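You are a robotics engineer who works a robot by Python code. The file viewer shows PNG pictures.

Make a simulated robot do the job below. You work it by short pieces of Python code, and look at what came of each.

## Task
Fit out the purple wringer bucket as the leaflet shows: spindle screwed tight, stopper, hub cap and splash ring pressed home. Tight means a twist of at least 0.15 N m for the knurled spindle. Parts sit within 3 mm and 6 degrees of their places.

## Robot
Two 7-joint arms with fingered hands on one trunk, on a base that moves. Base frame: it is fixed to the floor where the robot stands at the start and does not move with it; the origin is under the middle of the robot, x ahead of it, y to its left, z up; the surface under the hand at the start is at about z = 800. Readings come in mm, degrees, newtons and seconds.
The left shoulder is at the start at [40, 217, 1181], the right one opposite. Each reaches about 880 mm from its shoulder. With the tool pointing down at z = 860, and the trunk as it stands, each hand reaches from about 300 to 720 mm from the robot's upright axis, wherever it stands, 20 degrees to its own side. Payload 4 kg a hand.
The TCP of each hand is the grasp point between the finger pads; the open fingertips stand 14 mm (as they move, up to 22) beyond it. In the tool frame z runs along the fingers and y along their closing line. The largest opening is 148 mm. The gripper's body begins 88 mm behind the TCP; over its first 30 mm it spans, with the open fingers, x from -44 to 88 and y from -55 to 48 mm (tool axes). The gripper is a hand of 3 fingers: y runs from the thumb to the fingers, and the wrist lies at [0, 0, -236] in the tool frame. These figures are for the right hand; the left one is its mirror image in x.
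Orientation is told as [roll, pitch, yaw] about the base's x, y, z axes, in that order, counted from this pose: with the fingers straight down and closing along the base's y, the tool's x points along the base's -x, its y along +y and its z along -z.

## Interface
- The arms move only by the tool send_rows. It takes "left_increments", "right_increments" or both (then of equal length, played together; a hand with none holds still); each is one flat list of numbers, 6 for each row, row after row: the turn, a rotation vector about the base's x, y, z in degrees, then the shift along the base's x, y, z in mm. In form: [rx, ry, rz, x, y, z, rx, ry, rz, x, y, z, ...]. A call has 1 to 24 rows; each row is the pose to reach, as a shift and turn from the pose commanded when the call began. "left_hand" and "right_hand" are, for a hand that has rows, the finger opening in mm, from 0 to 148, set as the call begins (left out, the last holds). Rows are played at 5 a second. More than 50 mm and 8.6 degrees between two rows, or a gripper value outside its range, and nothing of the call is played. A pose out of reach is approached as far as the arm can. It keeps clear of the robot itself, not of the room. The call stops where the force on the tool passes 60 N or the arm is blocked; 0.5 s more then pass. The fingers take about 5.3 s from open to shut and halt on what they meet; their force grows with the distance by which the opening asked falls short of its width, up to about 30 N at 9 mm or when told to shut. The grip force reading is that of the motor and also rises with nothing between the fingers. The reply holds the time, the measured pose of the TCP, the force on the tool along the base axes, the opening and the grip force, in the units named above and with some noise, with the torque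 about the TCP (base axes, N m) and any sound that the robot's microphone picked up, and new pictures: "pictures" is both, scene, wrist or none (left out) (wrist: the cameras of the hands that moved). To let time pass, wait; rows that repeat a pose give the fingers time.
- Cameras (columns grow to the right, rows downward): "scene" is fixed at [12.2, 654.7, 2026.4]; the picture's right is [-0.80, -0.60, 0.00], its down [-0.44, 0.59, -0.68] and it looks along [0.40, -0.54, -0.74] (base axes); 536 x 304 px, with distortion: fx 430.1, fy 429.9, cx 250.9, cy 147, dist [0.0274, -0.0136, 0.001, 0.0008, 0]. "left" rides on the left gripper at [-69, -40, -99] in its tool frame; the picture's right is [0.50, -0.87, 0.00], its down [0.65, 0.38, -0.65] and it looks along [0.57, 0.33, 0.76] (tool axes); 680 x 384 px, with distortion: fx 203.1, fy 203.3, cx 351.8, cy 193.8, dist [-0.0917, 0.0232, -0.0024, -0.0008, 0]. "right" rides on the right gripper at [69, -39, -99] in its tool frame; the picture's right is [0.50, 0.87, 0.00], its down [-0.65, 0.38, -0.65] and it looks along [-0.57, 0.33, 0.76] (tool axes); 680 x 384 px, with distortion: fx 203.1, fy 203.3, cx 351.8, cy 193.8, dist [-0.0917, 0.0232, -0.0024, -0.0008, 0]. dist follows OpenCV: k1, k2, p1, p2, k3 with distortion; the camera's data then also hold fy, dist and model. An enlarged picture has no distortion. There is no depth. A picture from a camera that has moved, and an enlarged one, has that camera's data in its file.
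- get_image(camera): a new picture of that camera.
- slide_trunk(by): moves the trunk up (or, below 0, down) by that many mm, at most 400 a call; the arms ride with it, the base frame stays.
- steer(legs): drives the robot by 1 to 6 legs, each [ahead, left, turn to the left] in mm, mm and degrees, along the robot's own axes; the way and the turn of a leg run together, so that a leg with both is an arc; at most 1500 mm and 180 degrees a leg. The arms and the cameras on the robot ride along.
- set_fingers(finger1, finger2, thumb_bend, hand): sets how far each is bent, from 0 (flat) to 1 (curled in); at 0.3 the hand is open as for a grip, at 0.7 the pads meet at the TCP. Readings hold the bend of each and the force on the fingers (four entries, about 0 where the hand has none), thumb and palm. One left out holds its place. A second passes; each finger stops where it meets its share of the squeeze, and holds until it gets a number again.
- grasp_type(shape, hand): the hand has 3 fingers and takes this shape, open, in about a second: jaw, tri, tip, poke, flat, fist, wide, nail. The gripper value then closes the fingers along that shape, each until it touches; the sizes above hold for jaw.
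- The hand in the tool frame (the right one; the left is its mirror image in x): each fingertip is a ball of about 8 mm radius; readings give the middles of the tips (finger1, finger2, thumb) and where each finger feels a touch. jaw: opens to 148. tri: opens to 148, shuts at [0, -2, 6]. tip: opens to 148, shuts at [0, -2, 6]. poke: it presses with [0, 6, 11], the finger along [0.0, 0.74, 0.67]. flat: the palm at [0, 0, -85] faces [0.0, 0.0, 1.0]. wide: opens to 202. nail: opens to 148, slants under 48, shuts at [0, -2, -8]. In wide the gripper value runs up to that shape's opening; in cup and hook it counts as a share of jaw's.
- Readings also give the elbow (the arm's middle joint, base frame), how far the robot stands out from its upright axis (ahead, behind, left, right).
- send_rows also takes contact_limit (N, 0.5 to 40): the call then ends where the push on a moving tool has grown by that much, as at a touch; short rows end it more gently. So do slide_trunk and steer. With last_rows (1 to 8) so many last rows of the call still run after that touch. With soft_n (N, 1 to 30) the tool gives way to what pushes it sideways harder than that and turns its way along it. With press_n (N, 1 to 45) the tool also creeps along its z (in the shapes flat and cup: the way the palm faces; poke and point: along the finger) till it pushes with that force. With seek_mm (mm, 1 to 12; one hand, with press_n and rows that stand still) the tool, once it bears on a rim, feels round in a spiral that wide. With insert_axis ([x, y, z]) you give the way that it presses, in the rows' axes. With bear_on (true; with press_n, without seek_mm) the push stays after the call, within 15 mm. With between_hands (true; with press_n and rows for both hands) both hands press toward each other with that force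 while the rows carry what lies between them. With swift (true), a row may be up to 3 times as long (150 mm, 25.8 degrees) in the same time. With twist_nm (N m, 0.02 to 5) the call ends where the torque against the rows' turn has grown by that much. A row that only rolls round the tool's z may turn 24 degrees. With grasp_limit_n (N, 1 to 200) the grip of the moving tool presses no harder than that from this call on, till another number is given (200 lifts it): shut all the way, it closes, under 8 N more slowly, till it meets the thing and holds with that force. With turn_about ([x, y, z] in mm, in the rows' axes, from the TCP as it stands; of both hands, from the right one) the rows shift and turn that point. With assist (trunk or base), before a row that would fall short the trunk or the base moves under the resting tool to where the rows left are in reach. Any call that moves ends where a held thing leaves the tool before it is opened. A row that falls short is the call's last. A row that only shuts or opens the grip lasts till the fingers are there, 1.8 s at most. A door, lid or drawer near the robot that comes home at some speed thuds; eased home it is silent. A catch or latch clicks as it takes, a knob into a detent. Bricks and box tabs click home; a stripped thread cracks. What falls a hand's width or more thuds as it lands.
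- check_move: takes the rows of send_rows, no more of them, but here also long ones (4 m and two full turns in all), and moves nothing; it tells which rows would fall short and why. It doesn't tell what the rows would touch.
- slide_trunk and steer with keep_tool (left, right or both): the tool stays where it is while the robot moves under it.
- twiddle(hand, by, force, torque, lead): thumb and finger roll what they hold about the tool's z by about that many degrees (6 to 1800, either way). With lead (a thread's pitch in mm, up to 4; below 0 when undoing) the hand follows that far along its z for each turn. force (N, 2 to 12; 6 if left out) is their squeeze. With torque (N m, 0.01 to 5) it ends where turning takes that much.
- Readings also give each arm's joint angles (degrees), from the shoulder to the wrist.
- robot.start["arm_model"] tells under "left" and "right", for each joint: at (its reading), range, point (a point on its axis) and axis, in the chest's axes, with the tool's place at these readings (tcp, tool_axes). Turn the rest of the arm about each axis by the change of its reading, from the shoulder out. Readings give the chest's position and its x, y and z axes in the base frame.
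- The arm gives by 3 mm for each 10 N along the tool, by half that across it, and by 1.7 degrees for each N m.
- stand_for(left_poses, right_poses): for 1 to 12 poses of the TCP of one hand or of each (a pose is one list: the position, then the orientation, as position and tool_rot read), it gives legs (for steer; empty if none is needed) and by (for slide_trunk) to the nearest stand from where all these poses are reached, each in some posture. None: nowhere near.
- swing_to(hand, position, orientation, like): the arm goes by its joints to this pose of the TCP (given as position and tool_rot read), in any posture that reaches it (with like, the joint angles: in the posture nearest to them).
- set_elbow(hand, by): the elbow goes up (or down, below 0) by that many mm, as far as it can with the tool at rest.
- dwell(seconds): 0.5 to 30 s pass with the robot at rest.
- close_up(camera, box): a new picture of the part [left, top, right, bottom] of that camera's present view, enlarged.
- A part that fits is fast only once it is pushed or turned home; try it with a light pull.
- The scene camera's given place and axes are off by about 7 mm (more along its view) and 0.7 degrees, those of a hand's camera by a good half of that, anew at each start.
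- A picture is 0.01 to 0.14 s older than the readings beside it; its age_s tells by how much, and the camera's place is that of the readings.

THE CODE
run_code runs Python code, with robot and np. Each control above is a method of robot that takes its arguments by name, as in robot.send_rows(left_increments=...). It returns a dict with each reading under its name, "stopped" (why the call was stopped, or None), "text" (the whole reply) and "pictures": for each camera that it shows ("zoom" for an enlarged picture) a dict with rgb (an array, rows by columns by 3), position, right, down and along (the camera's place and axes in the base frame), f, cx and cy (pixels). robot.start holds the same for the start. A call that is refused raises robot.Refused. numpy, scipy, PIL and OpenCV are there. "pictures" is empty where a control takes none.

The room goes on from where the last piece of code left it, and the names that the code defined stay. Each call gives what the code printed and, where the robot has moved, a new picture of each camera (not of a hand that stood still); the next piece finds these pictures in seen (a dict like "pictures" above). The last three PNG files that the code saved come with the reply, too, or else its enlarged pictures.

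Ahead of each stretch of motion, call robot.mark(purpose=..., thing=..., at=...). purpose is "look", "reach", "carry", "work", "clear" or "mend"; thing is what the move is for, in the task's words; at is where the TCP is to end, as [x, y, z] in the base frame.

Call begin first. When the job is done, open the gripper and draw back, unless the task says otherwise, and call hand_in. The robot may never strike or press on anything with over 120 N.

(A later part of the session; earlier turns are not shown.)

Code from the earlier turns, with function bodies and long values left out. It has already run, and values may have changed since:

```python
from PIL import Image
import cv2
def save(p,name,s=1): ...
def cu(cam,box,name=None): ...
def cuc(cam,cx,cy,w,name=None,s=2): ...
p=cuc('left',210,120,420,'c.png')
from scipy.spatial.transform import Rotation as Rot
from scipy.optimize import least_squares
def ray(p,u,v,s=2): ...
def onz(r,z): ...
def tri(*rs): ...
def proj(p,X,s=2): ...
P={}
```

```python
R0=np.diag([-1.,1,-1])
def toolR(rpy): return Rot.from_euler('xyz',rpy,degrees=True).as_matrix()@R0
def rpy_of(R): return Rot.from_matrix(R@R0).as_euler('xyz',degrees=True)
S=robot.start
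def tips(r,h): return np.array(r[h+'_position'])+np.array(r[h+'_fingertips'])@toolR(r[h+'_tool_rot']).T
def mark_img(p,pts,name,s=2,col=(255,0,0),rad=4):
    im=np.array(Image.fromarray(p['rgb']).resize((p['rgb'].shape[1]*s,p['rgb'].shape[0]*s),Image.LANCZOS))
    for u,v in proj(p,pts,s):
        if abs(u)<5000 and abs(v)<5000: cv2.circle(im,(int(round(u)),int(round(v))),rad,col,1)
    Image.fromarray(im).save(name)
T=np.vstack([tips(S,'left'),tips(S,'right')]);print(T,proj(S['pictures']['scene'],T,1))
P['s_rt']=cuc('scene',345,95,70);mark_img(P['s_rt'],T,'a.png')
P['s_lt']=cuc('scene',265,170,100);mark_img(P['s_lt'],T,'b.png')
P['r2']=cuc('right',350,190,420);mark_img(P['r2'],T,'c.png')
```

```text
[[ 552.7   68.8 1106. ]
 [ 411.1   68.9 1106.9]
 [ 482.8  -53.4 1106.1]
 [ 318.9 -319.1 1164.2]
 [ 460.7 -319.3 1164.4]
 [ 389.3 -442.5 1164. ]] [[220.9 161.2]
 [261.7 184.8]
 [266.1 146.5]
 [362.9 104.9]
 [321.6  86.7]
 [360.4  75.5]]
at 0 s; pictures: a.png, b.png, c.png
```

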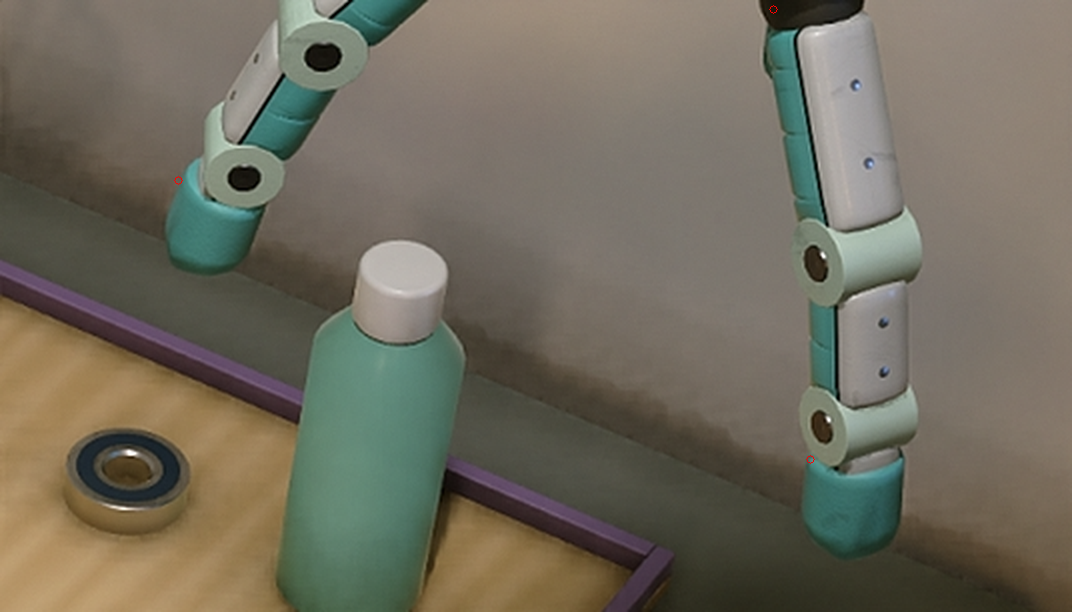

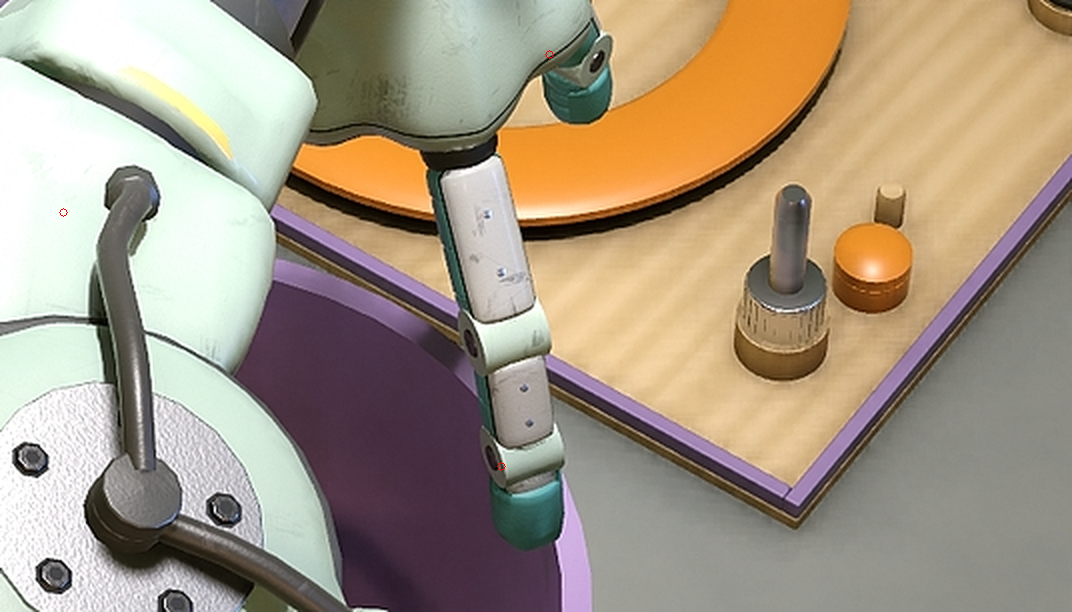

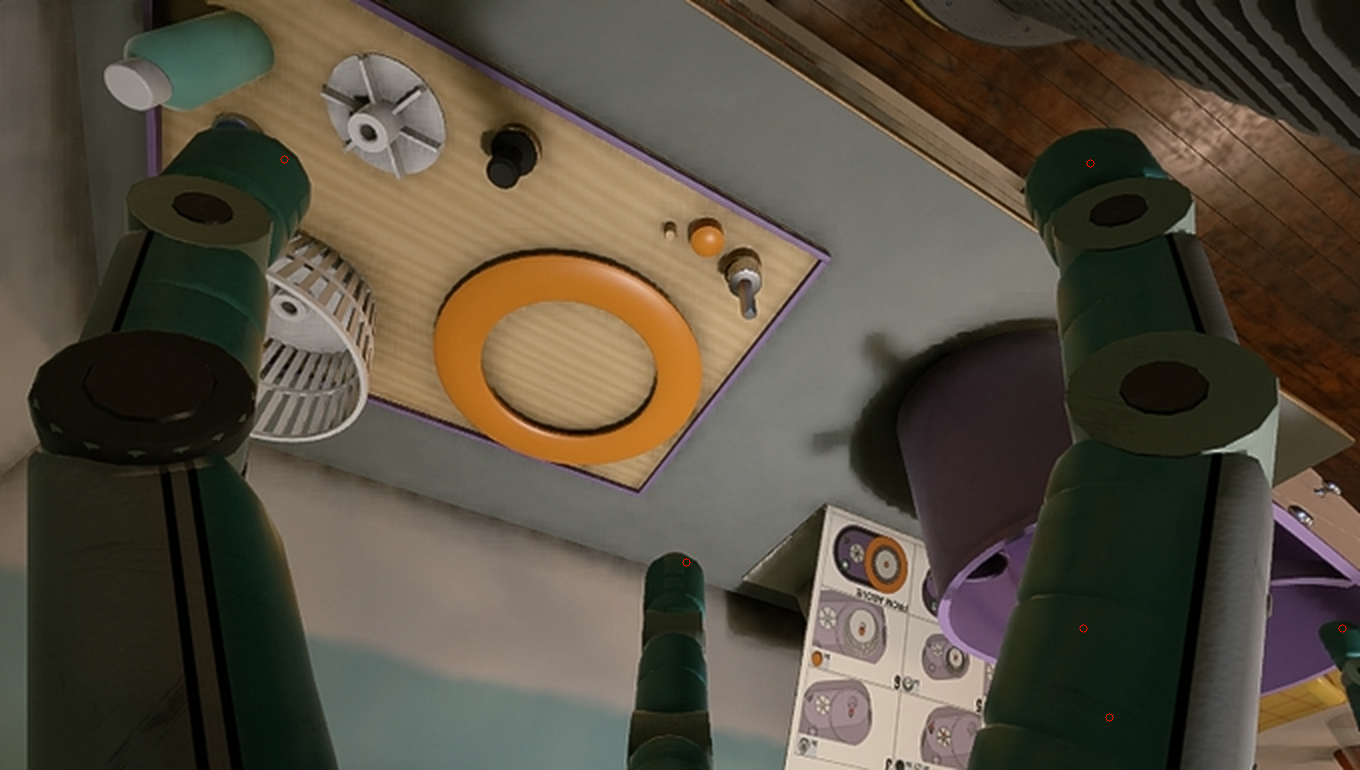

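```python
def mosaic(ps,name,cols=2,s=1):
    W=max(p['rgb'].shape[1] for p in ps)*s;H=max(p['rgb'].shape[0] for p in ps)*s
    W=int(np.ceil(W/100)*100);H=int(np.ceil(H/100)*100)
    rows=(len(ps)+cols-1)//cols
    M=Image.new('RGB',(W*cols,H*rows))
    for i,p in enumerate(ps):
        im=Image.fromarray(p['rgb'])
        if s!=1: im=im.resize((im.width*s,im.height*s),Image.LANCZOS)
        M.paste(im,(W*(i%cols),H*(i//cols)))
    M.save(name);print('tile',W,H)
for k,a in dict(sa1=('scene',164,207,30),sa2=('scene',222,253,30),sa3=('scene',229,238,30),sa4=('scene',290,186,30)).items(): P[k]=cuc(*a)
mosaic([P[k] for k in('sa1','sa2','sa3','sa4')],'a.png')
for k,a in dict(la1=('left',70,78,70),la2=('left',250,228,70),la3=('left',304,87,50),la4=('left',470,20,70)).items(): P[k]=cuc(*a)
mosaic([P[k] for k in('la1','la2','la3','la4')],'b.png')
P['l2']=cuc('left',350,190,420);mark_img(P['l2'],T,'c.png')
```

```text
tile 600 400
tile 700 400
at 0 s; pictures: a.png, b.png, c.png
```

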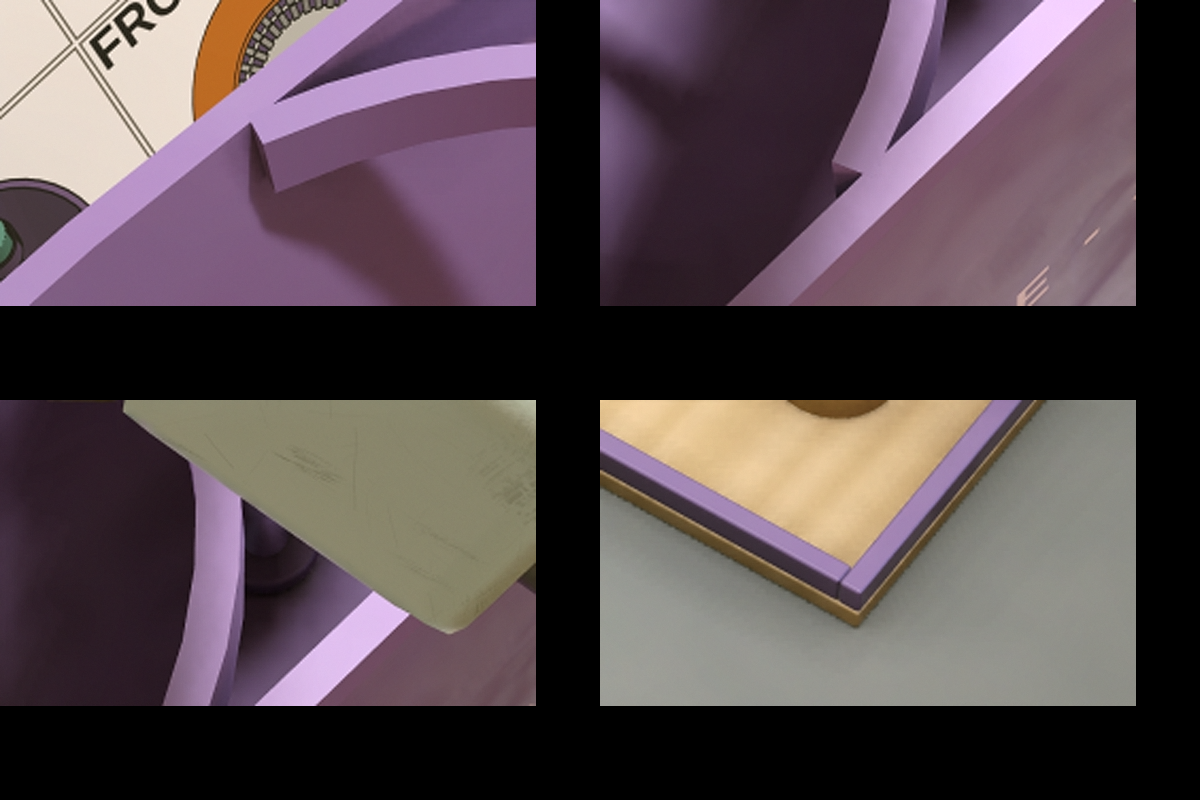

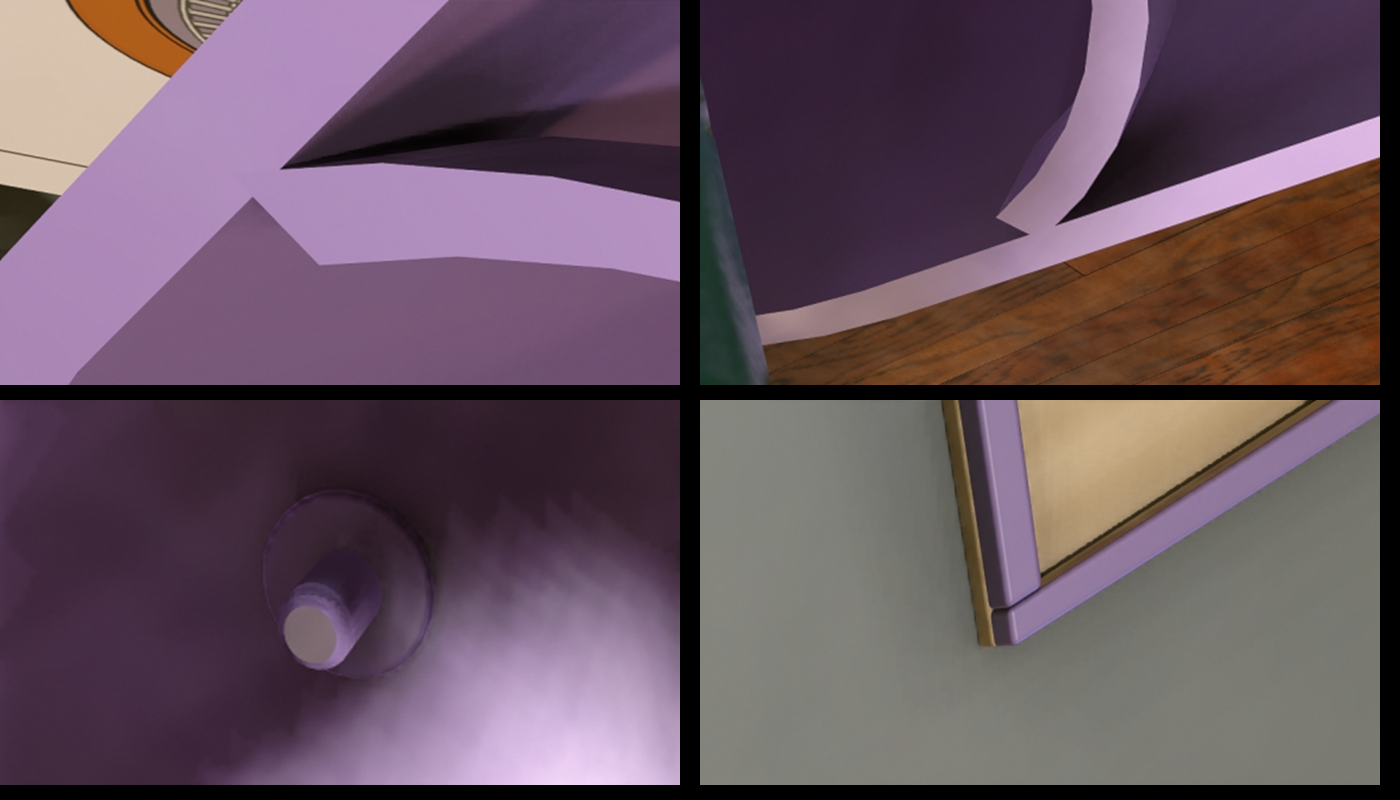

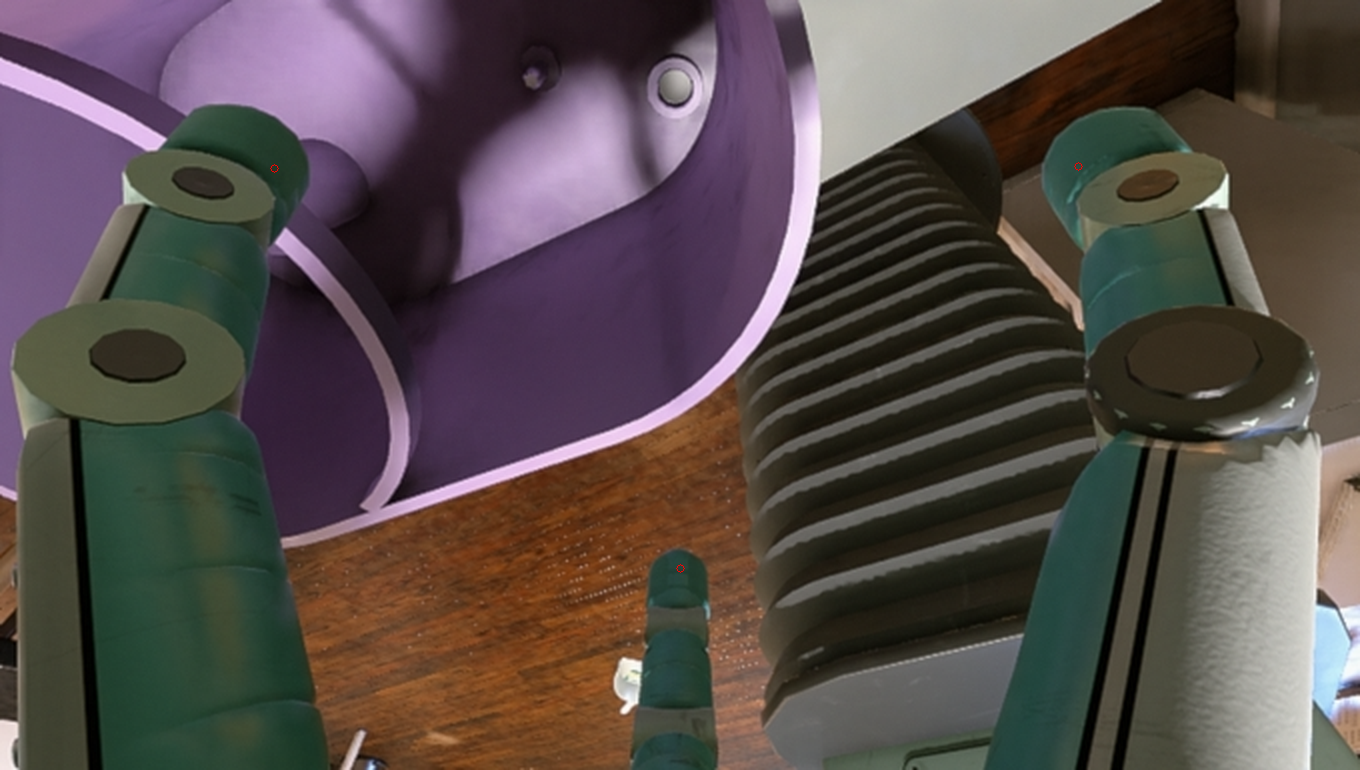

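```python
CAM={}  # picture key -> camera name
for k in P: CAM[k]={'s':'scene','r':'right','l':'left'}[k[0]]
COR={'scene':np.zeros(6),'right':np.zeros(6),'left':np.zeros(6)}
def fix(p,c):
    Rm=np.stack([p['right'],p['down'],p['along']],1)
    U,_,Vt=np.linalg.svd(Rm);Rm=U@Vt
    Rn=Rm@Rot.from_rotvec(c[:3],degrees=True).as_matrix()
    q=dict(p);q['position']=np.array(p['position'])+Rm@c[3:6];q['right'],q['down'],q['along']=Rn.T
    return q
def Q(k): return fix(P[k],COR[CAM[k]])
OBS=[]  # name,pic,u,v (scale 1),sigma mm
def ob(n,k,u,v,s=2,sg=0.4): OBS.append((n,k,(u+.5)/s-.5,(v+.5)/s-.5,sg))
HOBS=[] # joint,pose,angle,side,pic,u,v
def pose(r,h): return (np.array(r[h+'_position'],float),toolR(r[h+'_tool_rot']))
def hob(j,ps,ang,side,k,u,v,s=2): HOBS.append((j,ps,ang,side,k,(u+.5)/s-.5,(v+.5)/s-.5))
pr,pl=pose(S,'right'),pose(S,'left')
for a in [('D',pr,30,-1,'r2',1117,210),('M',pr,30,-1,'r2',1164,387),('D',pr,270,1,'r2',202,208),('M',pr,270,1,'r2',149,384),
 ('D',pl,150,1,'l2',203,182),('M',pl,150,1,'l2',138,355),('D',pl,270,-1,'l2',1147,185),('M',pl,270,-1,'l2',1194,359),
 ('D',pr,150,-1,'s_rt',243,178),('M',pr,150,-1,'s_rt',322,57),('D',pr,30,1,'s_rt',821,425),('M',pr,30,1,'s_rt',815,263),
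 ('D',pl,30,1,'s_lt',491,455),('M',pl,30,1,'s_lt',471,345),('D',pl,270,1,'s_lt',598,61),('D',pl,30,-1,'r1',1124,681)]: hob(*a)
for n,a,b in [('spindle top',('s_sp',447,190),(1105,581)),('cap top',('s_sp',581,287),(1046,479)),('peg top',('s_sp',610,185),(991,471)),
 ('stopper top',('s_imp',486,366),(753,382)),('imp top',('s_imp',570,172),(563,324)),('bottle top',('s_bot',754,146),(222,257)),('basket hub',('s_bas',531,387),(450,572))]:
    ob(n,*a,sg=0.7);ob(n,'r0',*b,sg=0.7)
for n,a,b in [('a1',('sa1',250,122),('la1',253,197)),('a2',('sa1',263,144),('la1',319,265)),('a3',('sa1',274,103),('la1',280,169)),
 ('a4',('sa2',232,163),('la2',296,217)),('a5',('sa2',263,174),('la2',329,234)),('a6',('sa2',286,152),('la2',356,225)),('trayc',('sa4',258,195),('la4',315,243))]:
    ob(n,*a,s=1);ob(n,*b,s=1)
ob('trayc','r0',1222,503,sg=1)
PTS={}
HP={'D':np.array([85.,-15,10]),'M':np.array([75.,-45,10])}
KNOWN={}  # name -> (xyz, sigma xyz)
def BA(verbose=True):
    names=sorted({o[0] for o in OBS if sum(1 for q in OBS if q[0]==o[0])>=2 or o[0] in KNOWN})
    for n in names:
        if n not in PTS: PTS[n]=np.array(KNOWN[n][0],float) if n in KNOWN else tri(*[ray(Q(o[1]),o[2],o[3],1) for o in OBS if o[0]==n])[0]
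    cams=['scene','right','left']
    x0=np.concatenate([COR[c] for c in cams]+[HP['D'],HP['M']]+[PTS[n] for n in names])
    obs=[o for o in OBS if o[0] in names]
    def res(x):
        C={c:x[6*i:6*i+6] for i,c in enumerate(cams)};H={'D':x[18:21],'M':x[21:24]}
        X={n:x[24+3*i:27+3*i] for i,n in enumerate(names)}
        q={k:fix(P[k],C[CAM[k]]) for k in {o[1] for o in obs}|{o[4] for o in HOBS}}
        r=[]
        for n,k,u,v,sg in obs:
            p=q[k];d=(X[n]-p['position'])@p['along']
            r+=list((proj(p,X[n],1)[0]-[u,v])*d/p['f']/sg)
        for j,ps,ang,side,k,u,v in HOBS:
            a=np.radians(ang);h=H[j]
            Y=ps[0]+ps[1]@np.array([h[0]*np.cos(a)-side*h[2]*np.sin(a),h[0]*np.sin(a)+side*h[2]*np.cos(a),h[1]])
            p=q[k];d=(Y-p['position'])@p['along']
            r+=list((proj(p,Y,1)[0]-[u,v])*d/p['f']/0.5)
        for n in KNOWN:
            if n in X: r+=list((X[n]-KNOWN[n][0])/KNOWN[n][1])
        r+=list(C['scene']/[.5,.5,.5,5,5,9]);r+=list(C['right']/[.3,.3,.3,3,3,5]);r+=list(C['left']/[.3,.3,.3,3,3,5])
        r+=[(H['D'][2]-10)/2,(H['M'][2]-10)/2]
        return np.array(r)
    so=least_squares(res,x0);x=so.x
    sd=np.sqrt(np.diag(np.linalg.inv(so.jac.T@so.jac)))
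    for i,c in enumerate(cams): COR[c]=x[6*i:6*i+6];print(c,np.round(COR[c],2).tolist(),np.round(sd[6*i:6*i+6],2).tolist())
    HP['D']=x[18:21];HP['M']=x[21:24];print(HP,'rms',np.sqrt(np.mean(so.fun**2)))
    for i,n in enumerate(names):
        PTS[n]=x[24+3*i:27+3*i]
        if verbose: print(n,PTS[n],sd[24+3*i:27+3*i],[round(float(np.hypot(*so.fun[2*j:2*j+2])*o[4]),1) for j,o in enumerate(obs) if o[0]==n])
    if verbose: print(so.fun[2*len(obs):2*len(obs)+2*len(HOBS)]*.5)
BA()
```

```text
scene [0.25, -0.18, 0.15, -2.83, -7.87, 0.3] [0.14, 0.14, 0.07, 2.85, 3.05, 2.76]
right [-0.32, -0.06, -0.1, 4.05, -3.5, -0.67] [0.13, 0.08, 0.09, 0.34, 1.65, 1.99]
left [-0.0, -0.29, -0.29, 0.61, 0.73, 1.03] [0.17, 0.14, 0.13, 0.42, 1.68, 1.99]
{'D': array([ 78.4, -19.1,   8.9]), 'M': array([ 66.9, -50.4,   9.4])} rms 0.44554539024778644
a1 [ 650.   229.8 1018.8] [0.7 1.  2.6] [0.0, 0.0]
a2 [ 644.4  232.  1018.9] [0.7 1.  2.6] [0.0, 0.0]
a3 [ 649.4  223.9 1018.9] [0.7 1.  2.6] [0.1, 0.0]
a4 [ 421.3  252.6 1019.1] [0.7 0.8 2.6] [0.0, 0.0]
a5 [ 415.6  251.2 1019.3] [0.7 0.8 2.6] [0.0, 0.0]
a6 [ 415.   245.4 1019.3] [0.7 0.8 2.6] [0.1, 0.1]
basket hub [ 730.  -551.9  835.3] [2.3 1.4 4.2] [0.7, 0.7]
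bottle top [ 540.4 -613.3  920.2] [2.  2.4 4.5] [0.2, 0.2]
cap top [ 500.6 -270.1  827.4] [1.1 0.7 3.2] [0.1, 0.1]
imp top [ 539.  -517.7  847.7] [1.6 1.3 4. ] [0.1, 0.1]
peg top [ 512.1 -299.   825.4] [1.2 0.7 3.3] [0.7, 0.7]
spindle top [ 510.7 -229.4  887.7] [1.  0.7 3. ] [0.4, 0.4]
stopper top [ 513.4 -429.   863.1] [1.3 0.9 3.5] [0.1, 0.1]
trayc [ 465.2 -169.3  817.5] [0.9 0.8 3. ] [0.1, 0.1, 0.7]
[ 0.3  0.  -0.4 -0.1  0.4 -0.1 -0.1 -0.2 -0.1  0.1  0.2 -0.  -0.2  0.1  0.4  0.   0.  -0.4 -0.  -0.2 -0.1  0.1  0.   0.2 -0.1  0.5 -0.  -0.3  0.1  0.  -0.
  0.2]
at 0 s; pictures: none, as the robot has not moved
```

```python
def rect(k,c,half,ppm,grid=10,circ=(),gam=1.0,lab=2):
    # top view on plane z=c[2]; picture: up = +x, left = +y
    p=Q(k);n=int(2*half*ppm)
    j,i=np.meshgrid(np.arange(n),np.arange(n))
    X=np.stack([c[0]+half-(i+.5)/ppm,c[1]+half-(j+.5)/ppm,np.full(i.shape,c[2],float)],-1).reshape(-1,3)
    uv=proj(p,X,1).reshape(n,n,2).astype(np.float32)
    im=cv2.remap(p['rgb'],uv[...,0],uv[...,1],cv2.INTER_CUBIC)
    if gam!=1: im=(255*(im/255.)**gam).astype(np.uint8)
    def px(x,y): return ((c[1]+half-y)*ppm-.5,(c[0]+half-x)*ppm-.5)
    if grid:
        ov=im.copy()
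        for x in np.arange(np.ceil((c[0]-half)/grid)*grid,c[0]+half,grid):
            v=int(round(px(x,0)[1]));cv2.line(ov,(0,v),(n,v),(0,255,255),1)
        for y in np.arange(np.ceil((c[1]-half)/grid)*grid,c[1]+half,grid):
            u=int(round(px(0,y)[0]));cv2.line(ov,(u,0),(u,n),(0,255,255),1)
        im=cv2.addWeighted(im,.75,ov,.25,0)
        for x in np.arange(np.ceil((c[0]-half)/grid/lab)*grid*lab,c[0]+half,grid*lab): cv2.putText(im,'%d'%x,(0,int(px(x,0)[1])+4),0,.4,(255,255,0),1)
        for y in np.arange(np.ceil((c[1]-half)/grid/lab)*grid*lab,c[1]+half,grid*lab): cv2.putText(im,'%d'%y,(int(px(0,y)[0])-12,12),0,.4,(255,255,0),1)
    for x,y,r in circ:
        for a in np.arange(0,360,10):
            u,v=px(x+r*np.cos(np.radians(a)),y+r*np.sin(np.radians(a)));cv2.circle(im,(int(round(u)),int(round(v))),1,(255,0,0),-1)
    return im
def hcat(ims,name):
    H=max(i.shape[0] for i in ims)
    Image.fromarray(np.hstack([np.pad(i,((0,H-i.shape[0]),(0,0),(0,0))) for i in ims])).save(name)
def snap(k,cam,*a,name=None):
    P[k]=cuc(cam,*a,name=name) if a else robot.get_image(camera=cam)['pictures'][cam];CAM[k]=cam;return P[k]
snap('lf','left');snap('sf','scene');snap('rf','right')
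hcat([rect('lf',[535,210,1019],240,1.5,20),rect('s_b1',[535,210,1019],240,1.5,20)],'a.png')
hcat([rect('l1',[535,210,815],240,1.5,20,gam=.7),rect('s_b1',[535,210,815],240,1.5,20,gam=.7)],'b.png')
snap('s_tray','scene',300,128,220)
hcat([rect('r2',[640,-420,815],280,1.3,20),rect('s_tray',[640,-420,815],280,1.3,20)],'c.png')
```

```text
at 0 s; pictures: a.png, b.png, c.png
```

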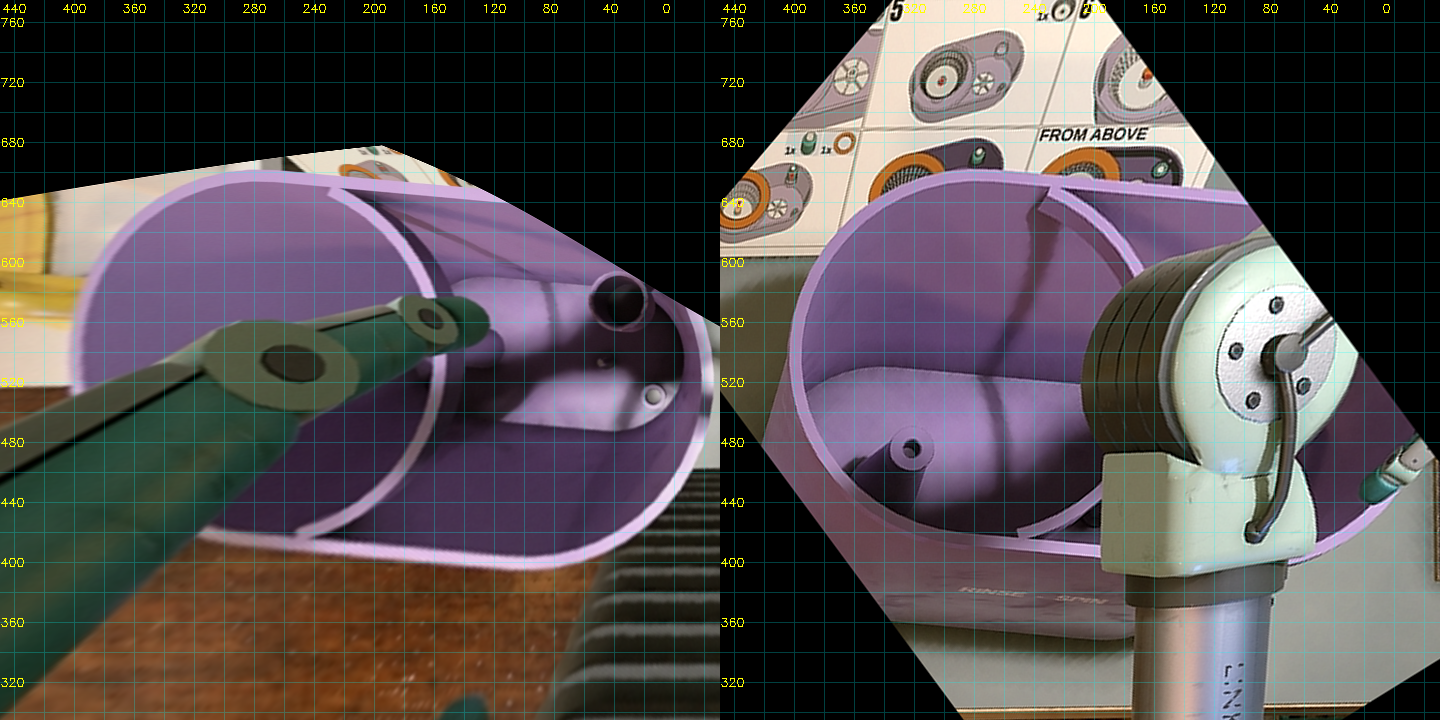

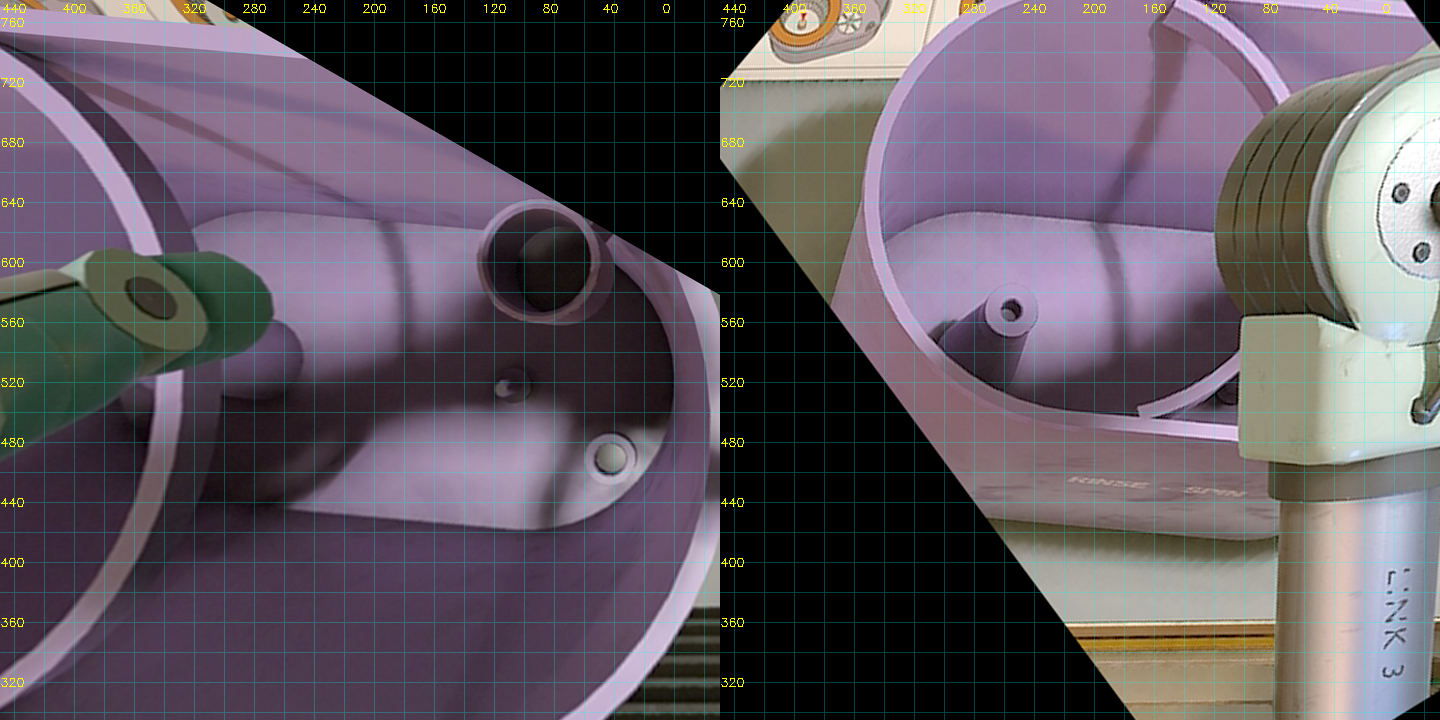

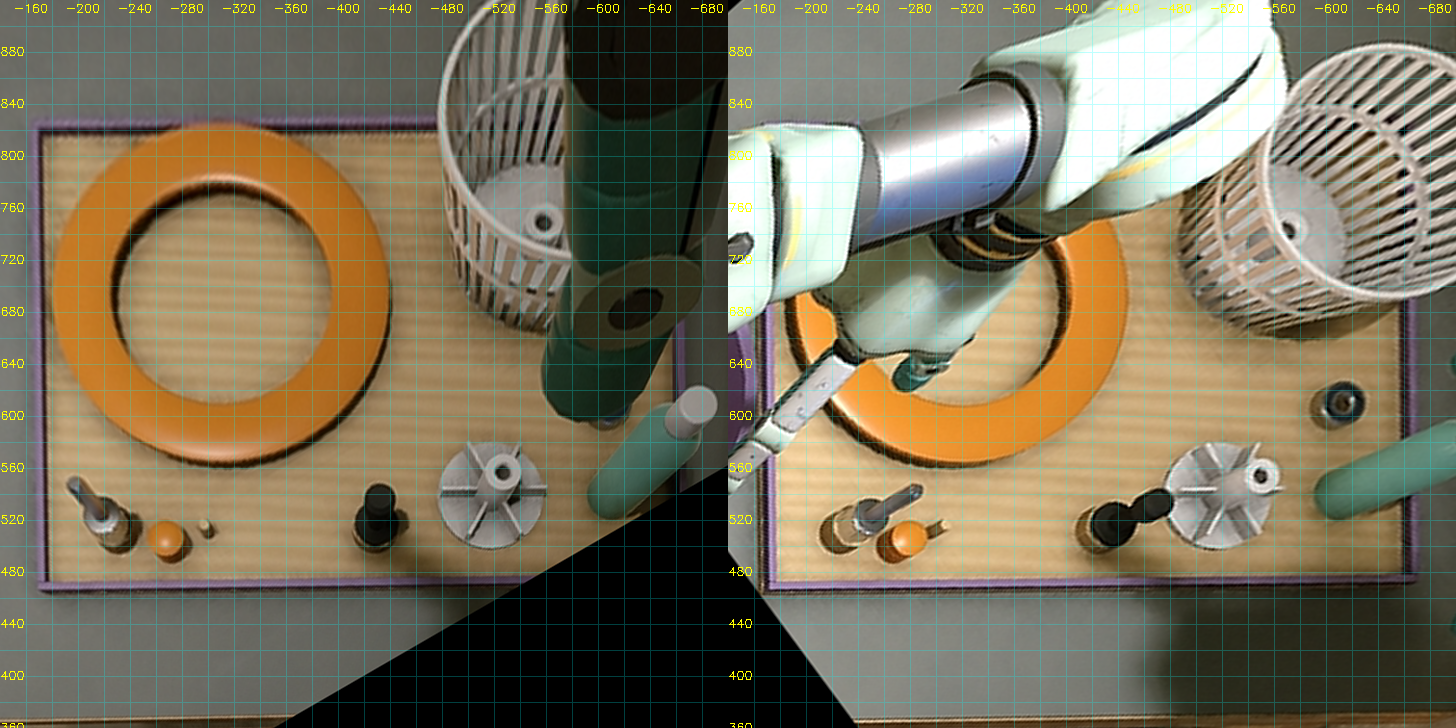

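```python
snap('s_rh','scene',370,55,190)
snap('r_lh','right',560,320,230)
def axis_pts(ps,zs,r=0,angs=[0]):
    return np.array([ps[0]+ps[1]@np.array([r*np.cos(np.radians(a)),r*np.sin(np.radians(a)),z]) for z in zs for a in angs])
mark_img(Q('s_rh'),np.vstack([axis_pts(pr,[0,-88,-136,-181,-236]),axis_pts(pr,[-88,-136,-181],40,range(0,360,10))]),'a.png',3,rad=2)
mark_img(Q('r_lh'),np.vstack([axis_pts(pl,[0,-88,-136,-181,-236]),axis_pts(pl,[-88,-136,-181],40,range(0,360,10))]),'b.png',2,rad=2)
snap('s_lh','scene',250,135,190)
mark_img(Q('s_lh'),np.vstack([axis_pts(pl,[0,-88,-136,-181,-236]),axis_pts(pl,[-88,-136,-181],40,range(0,360,10))]),'c.png',3,rad=2)
```

```text
at 0 s; pictures: a.png, b.png, c.png
```

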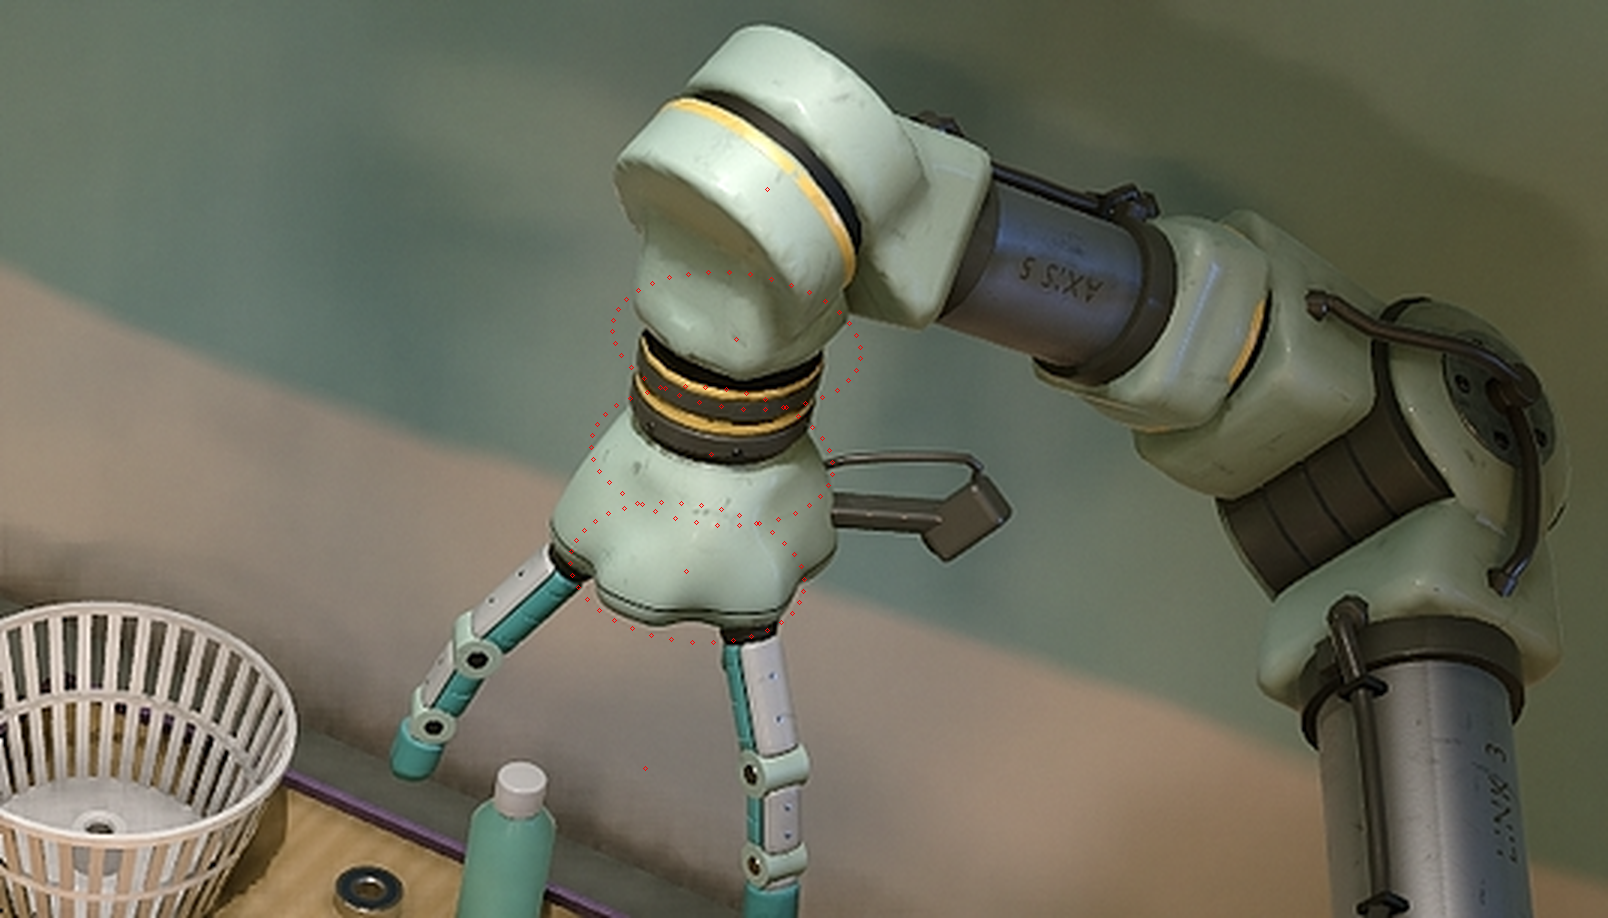

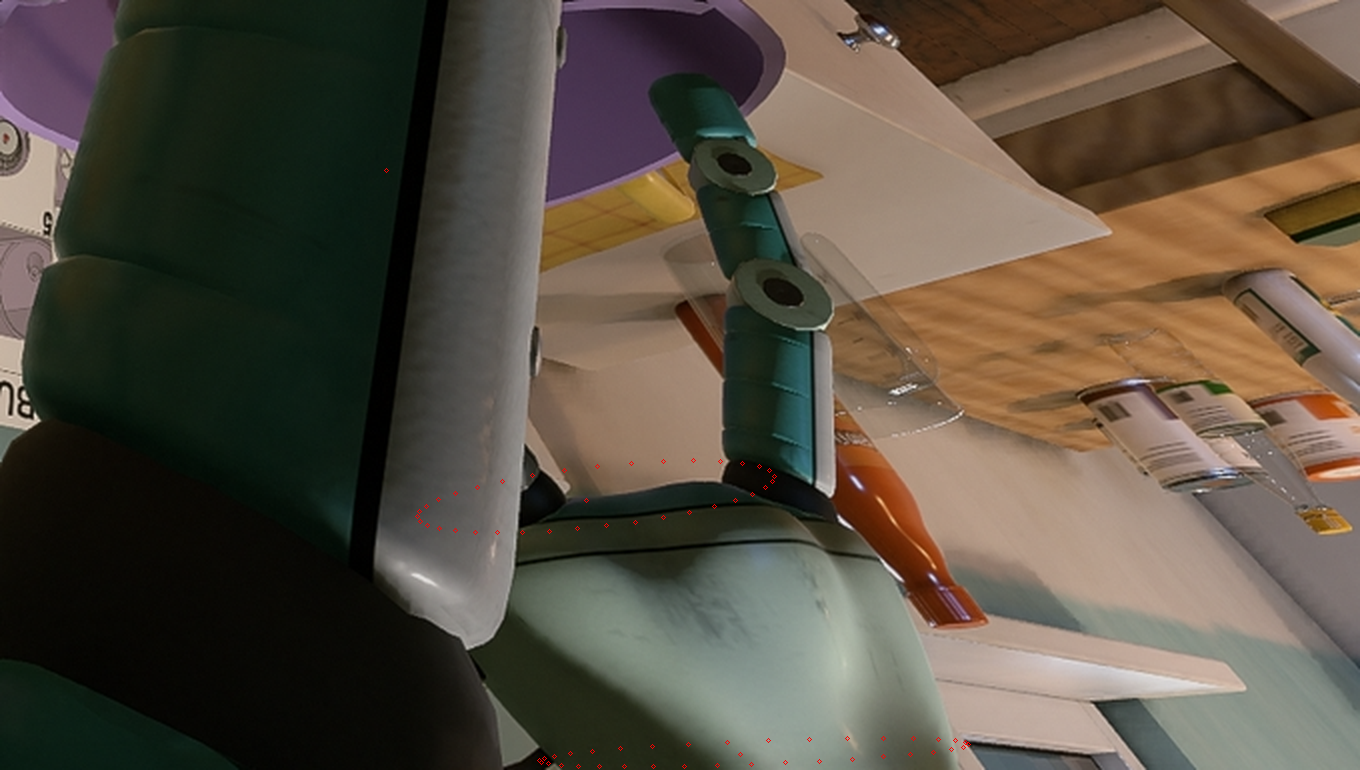

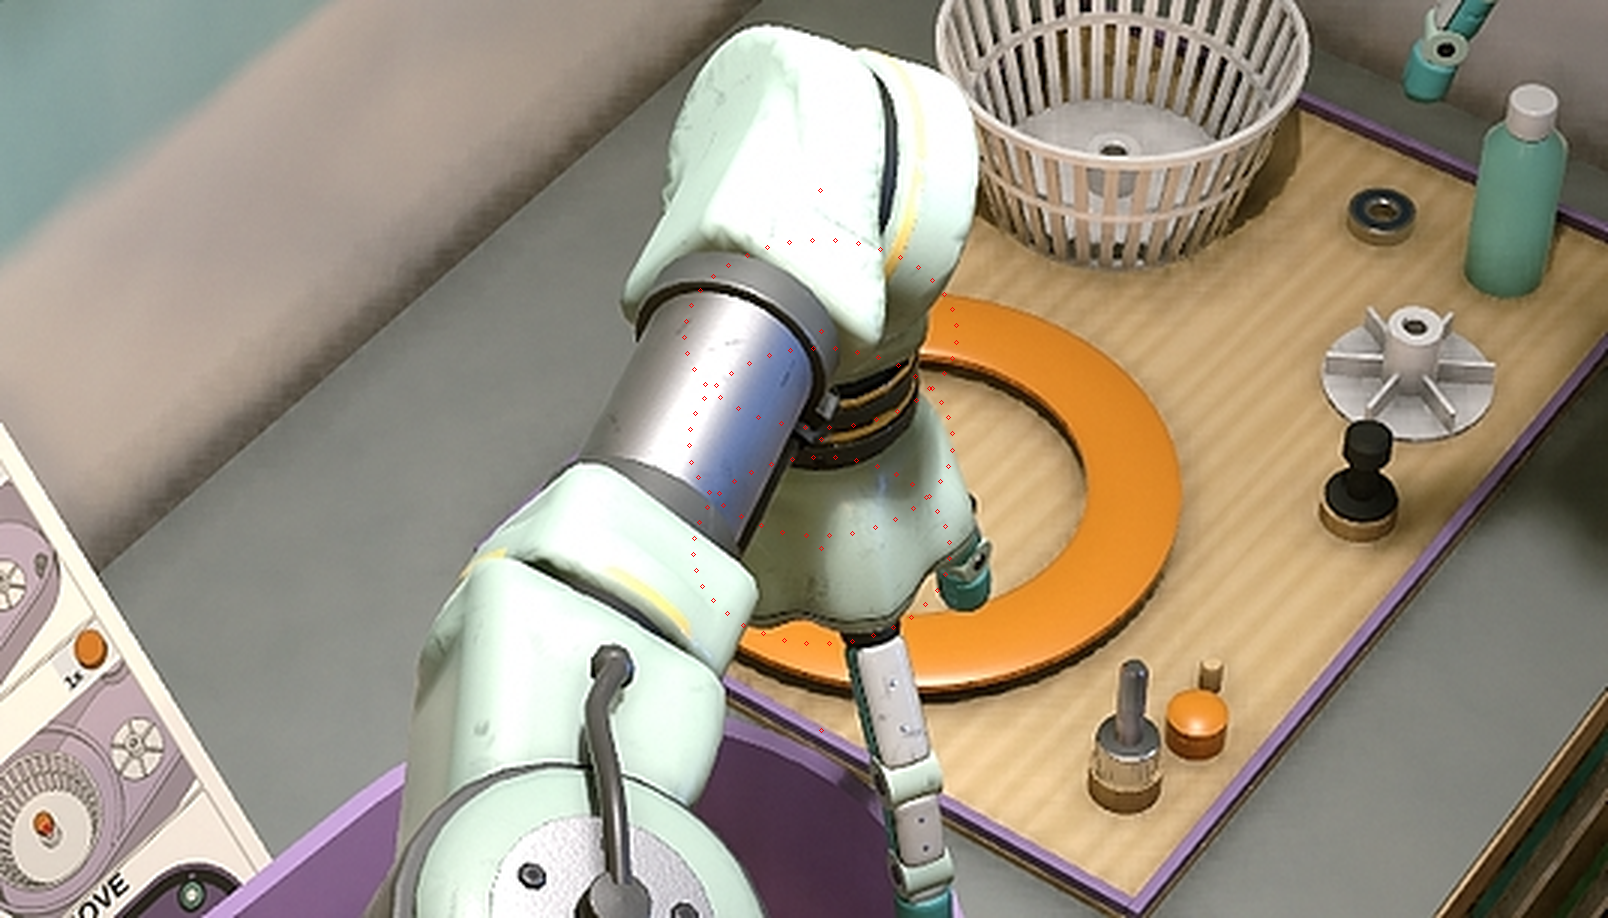

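```python
from scipy.ndimage import map_coordinates,gaussian_filter
def edges(k,c,r,w=2.0,angs=None,gam=.7,sign=0):
    p=Q(k);angs=np.radians(np.arange(0,360,4) if angs is None else np.array(angs))
    img=gaussian_filter((p['rgb']/255.)**gam,(.8,.8,0))
    rr=np.linspace(r-w,r+w,61);out=[]
    for a in angs:
        X=np.stack([c[0]+rr*np.cos(a),c[1]+rr*np.sin(a),np.full(len(rr),c[2])],1);uv=proj(p,X,1)
        if uv.min()<1 or uv[:,0].max()>img.shape[1]-2 or uv[:,1].max()>img.shape[0]-2: continue
        v=np.stack([map_coordinates(img[...,i],[uv[:,1],uv[:,0]],order=1) for i in range(3)],1)
        pxl=np.linalg.norm(uv[1]-uv[0])
        d=gaussian_filter(np.gradient(v,axis=0),(max(.7,.6/pxl),0),mode='nearest')
        g=np.linalg.norm(d,axis=1) if sign==0 else sign*d.sum(1)
        i=np.argmax(g)
        if 1<i<len(rr)-2: out.append(X[i,:2])
    return np.array(out)
def fitc(k,c,r,w=2.0,angs=None,sign=0,fixr=False,it=3):
    c=np.array(c,float)
    for t in range(it):
        E=edges(k,c,r,w if t==0 else max(w*.6,min(w,.8)),angs,sign=sign)
        r0=r
        so=least_squares(lambda x:np.r_[np.hypot(*(E-x[:2]).T)-x[2],(x[2]-r0)*(100 if fixr else 0)],[c[0],c[1],r],loss='cauchy' if not fixr else 'soft_l1',f_scale=.3)
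        c[:2]=so.x[:2];r=so.x[2]
    return c,round(float(r),2),round(float(np.median(abs(so.fun))),2),len(E)
def obc(n,k,c,sg=.3):
    u,v=proj(Q(k),c,1)[0];ob(n,k,u,v,1,sg)
print('rim outer',fitc('s_b1',[535.5,276,1019],127,3,range(0,110,3)))
print('rim inner',fitc('s_b1',[535.5,276,1019],118,3,range(0,175,3)))
print('arch outer',fitc('l1',[535.5,276,1019],127,3,list(range(200,265,2))+list(range(295,330,2)),sign=-1))
print('arch inner',fitc('l1',[535.5,276,1019],118,3,list(range(195,265,2))+list(range(295,335,2)),sign=1))
print('rim2 inner',fitc('l1',[522,96,1019],118,4,range(178,300,3),sign=1))
print('rim2 outer',fitc('l1',[522,96,1019],127,4,range(178,300,3)))
snap('l_dr','left',349,90,50);snap('l_ho','left',283,35,120);snap('r_ho','right',452,250,50)
hcat([rect('la3',[518,106,812],25,8,5,gam=.6),rect('sa3',[518,106,812],25,8,5,gam=.4),rect('l_dr',[469,42,815],25,8,5)],'a.png')
mosaic([P['l_dr'],P['l_ho'],P['r_ho']],'b.png')
for z in (870,880,890,900): print(onz(ray(Q('s_post'),478,216),z))
```

```text
rim outer (array([ 537. ,  278.4, 1019. ]), 125.35, 0.15, 37)
rim inner (array([ 536.9,  278.3, 1019. ]), 117.33, 0.07, 59)
arch outer (array([ 539.4,  274.4, 1019. ]), 121.07, 0.11, 29)
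arch inner (array([ 536.8,  278.3, 1019. ]), 117.29, 0.06, 55)
rim2 inner (array([ 520.7,   99.6, 1019. ]), 117.43, 0.05, 39)
rim2 outer (array([ 520.3,   99.8, 1019. ]), 125.72, 0.09, 38)
tile 700 400
[542.6 273.4 870. ]
[538.1 276.7 880. ]
[533.6 279.9 890. ]
[529.  283.2 900. ]
at 0 s; pictures: a.png, b.png
```

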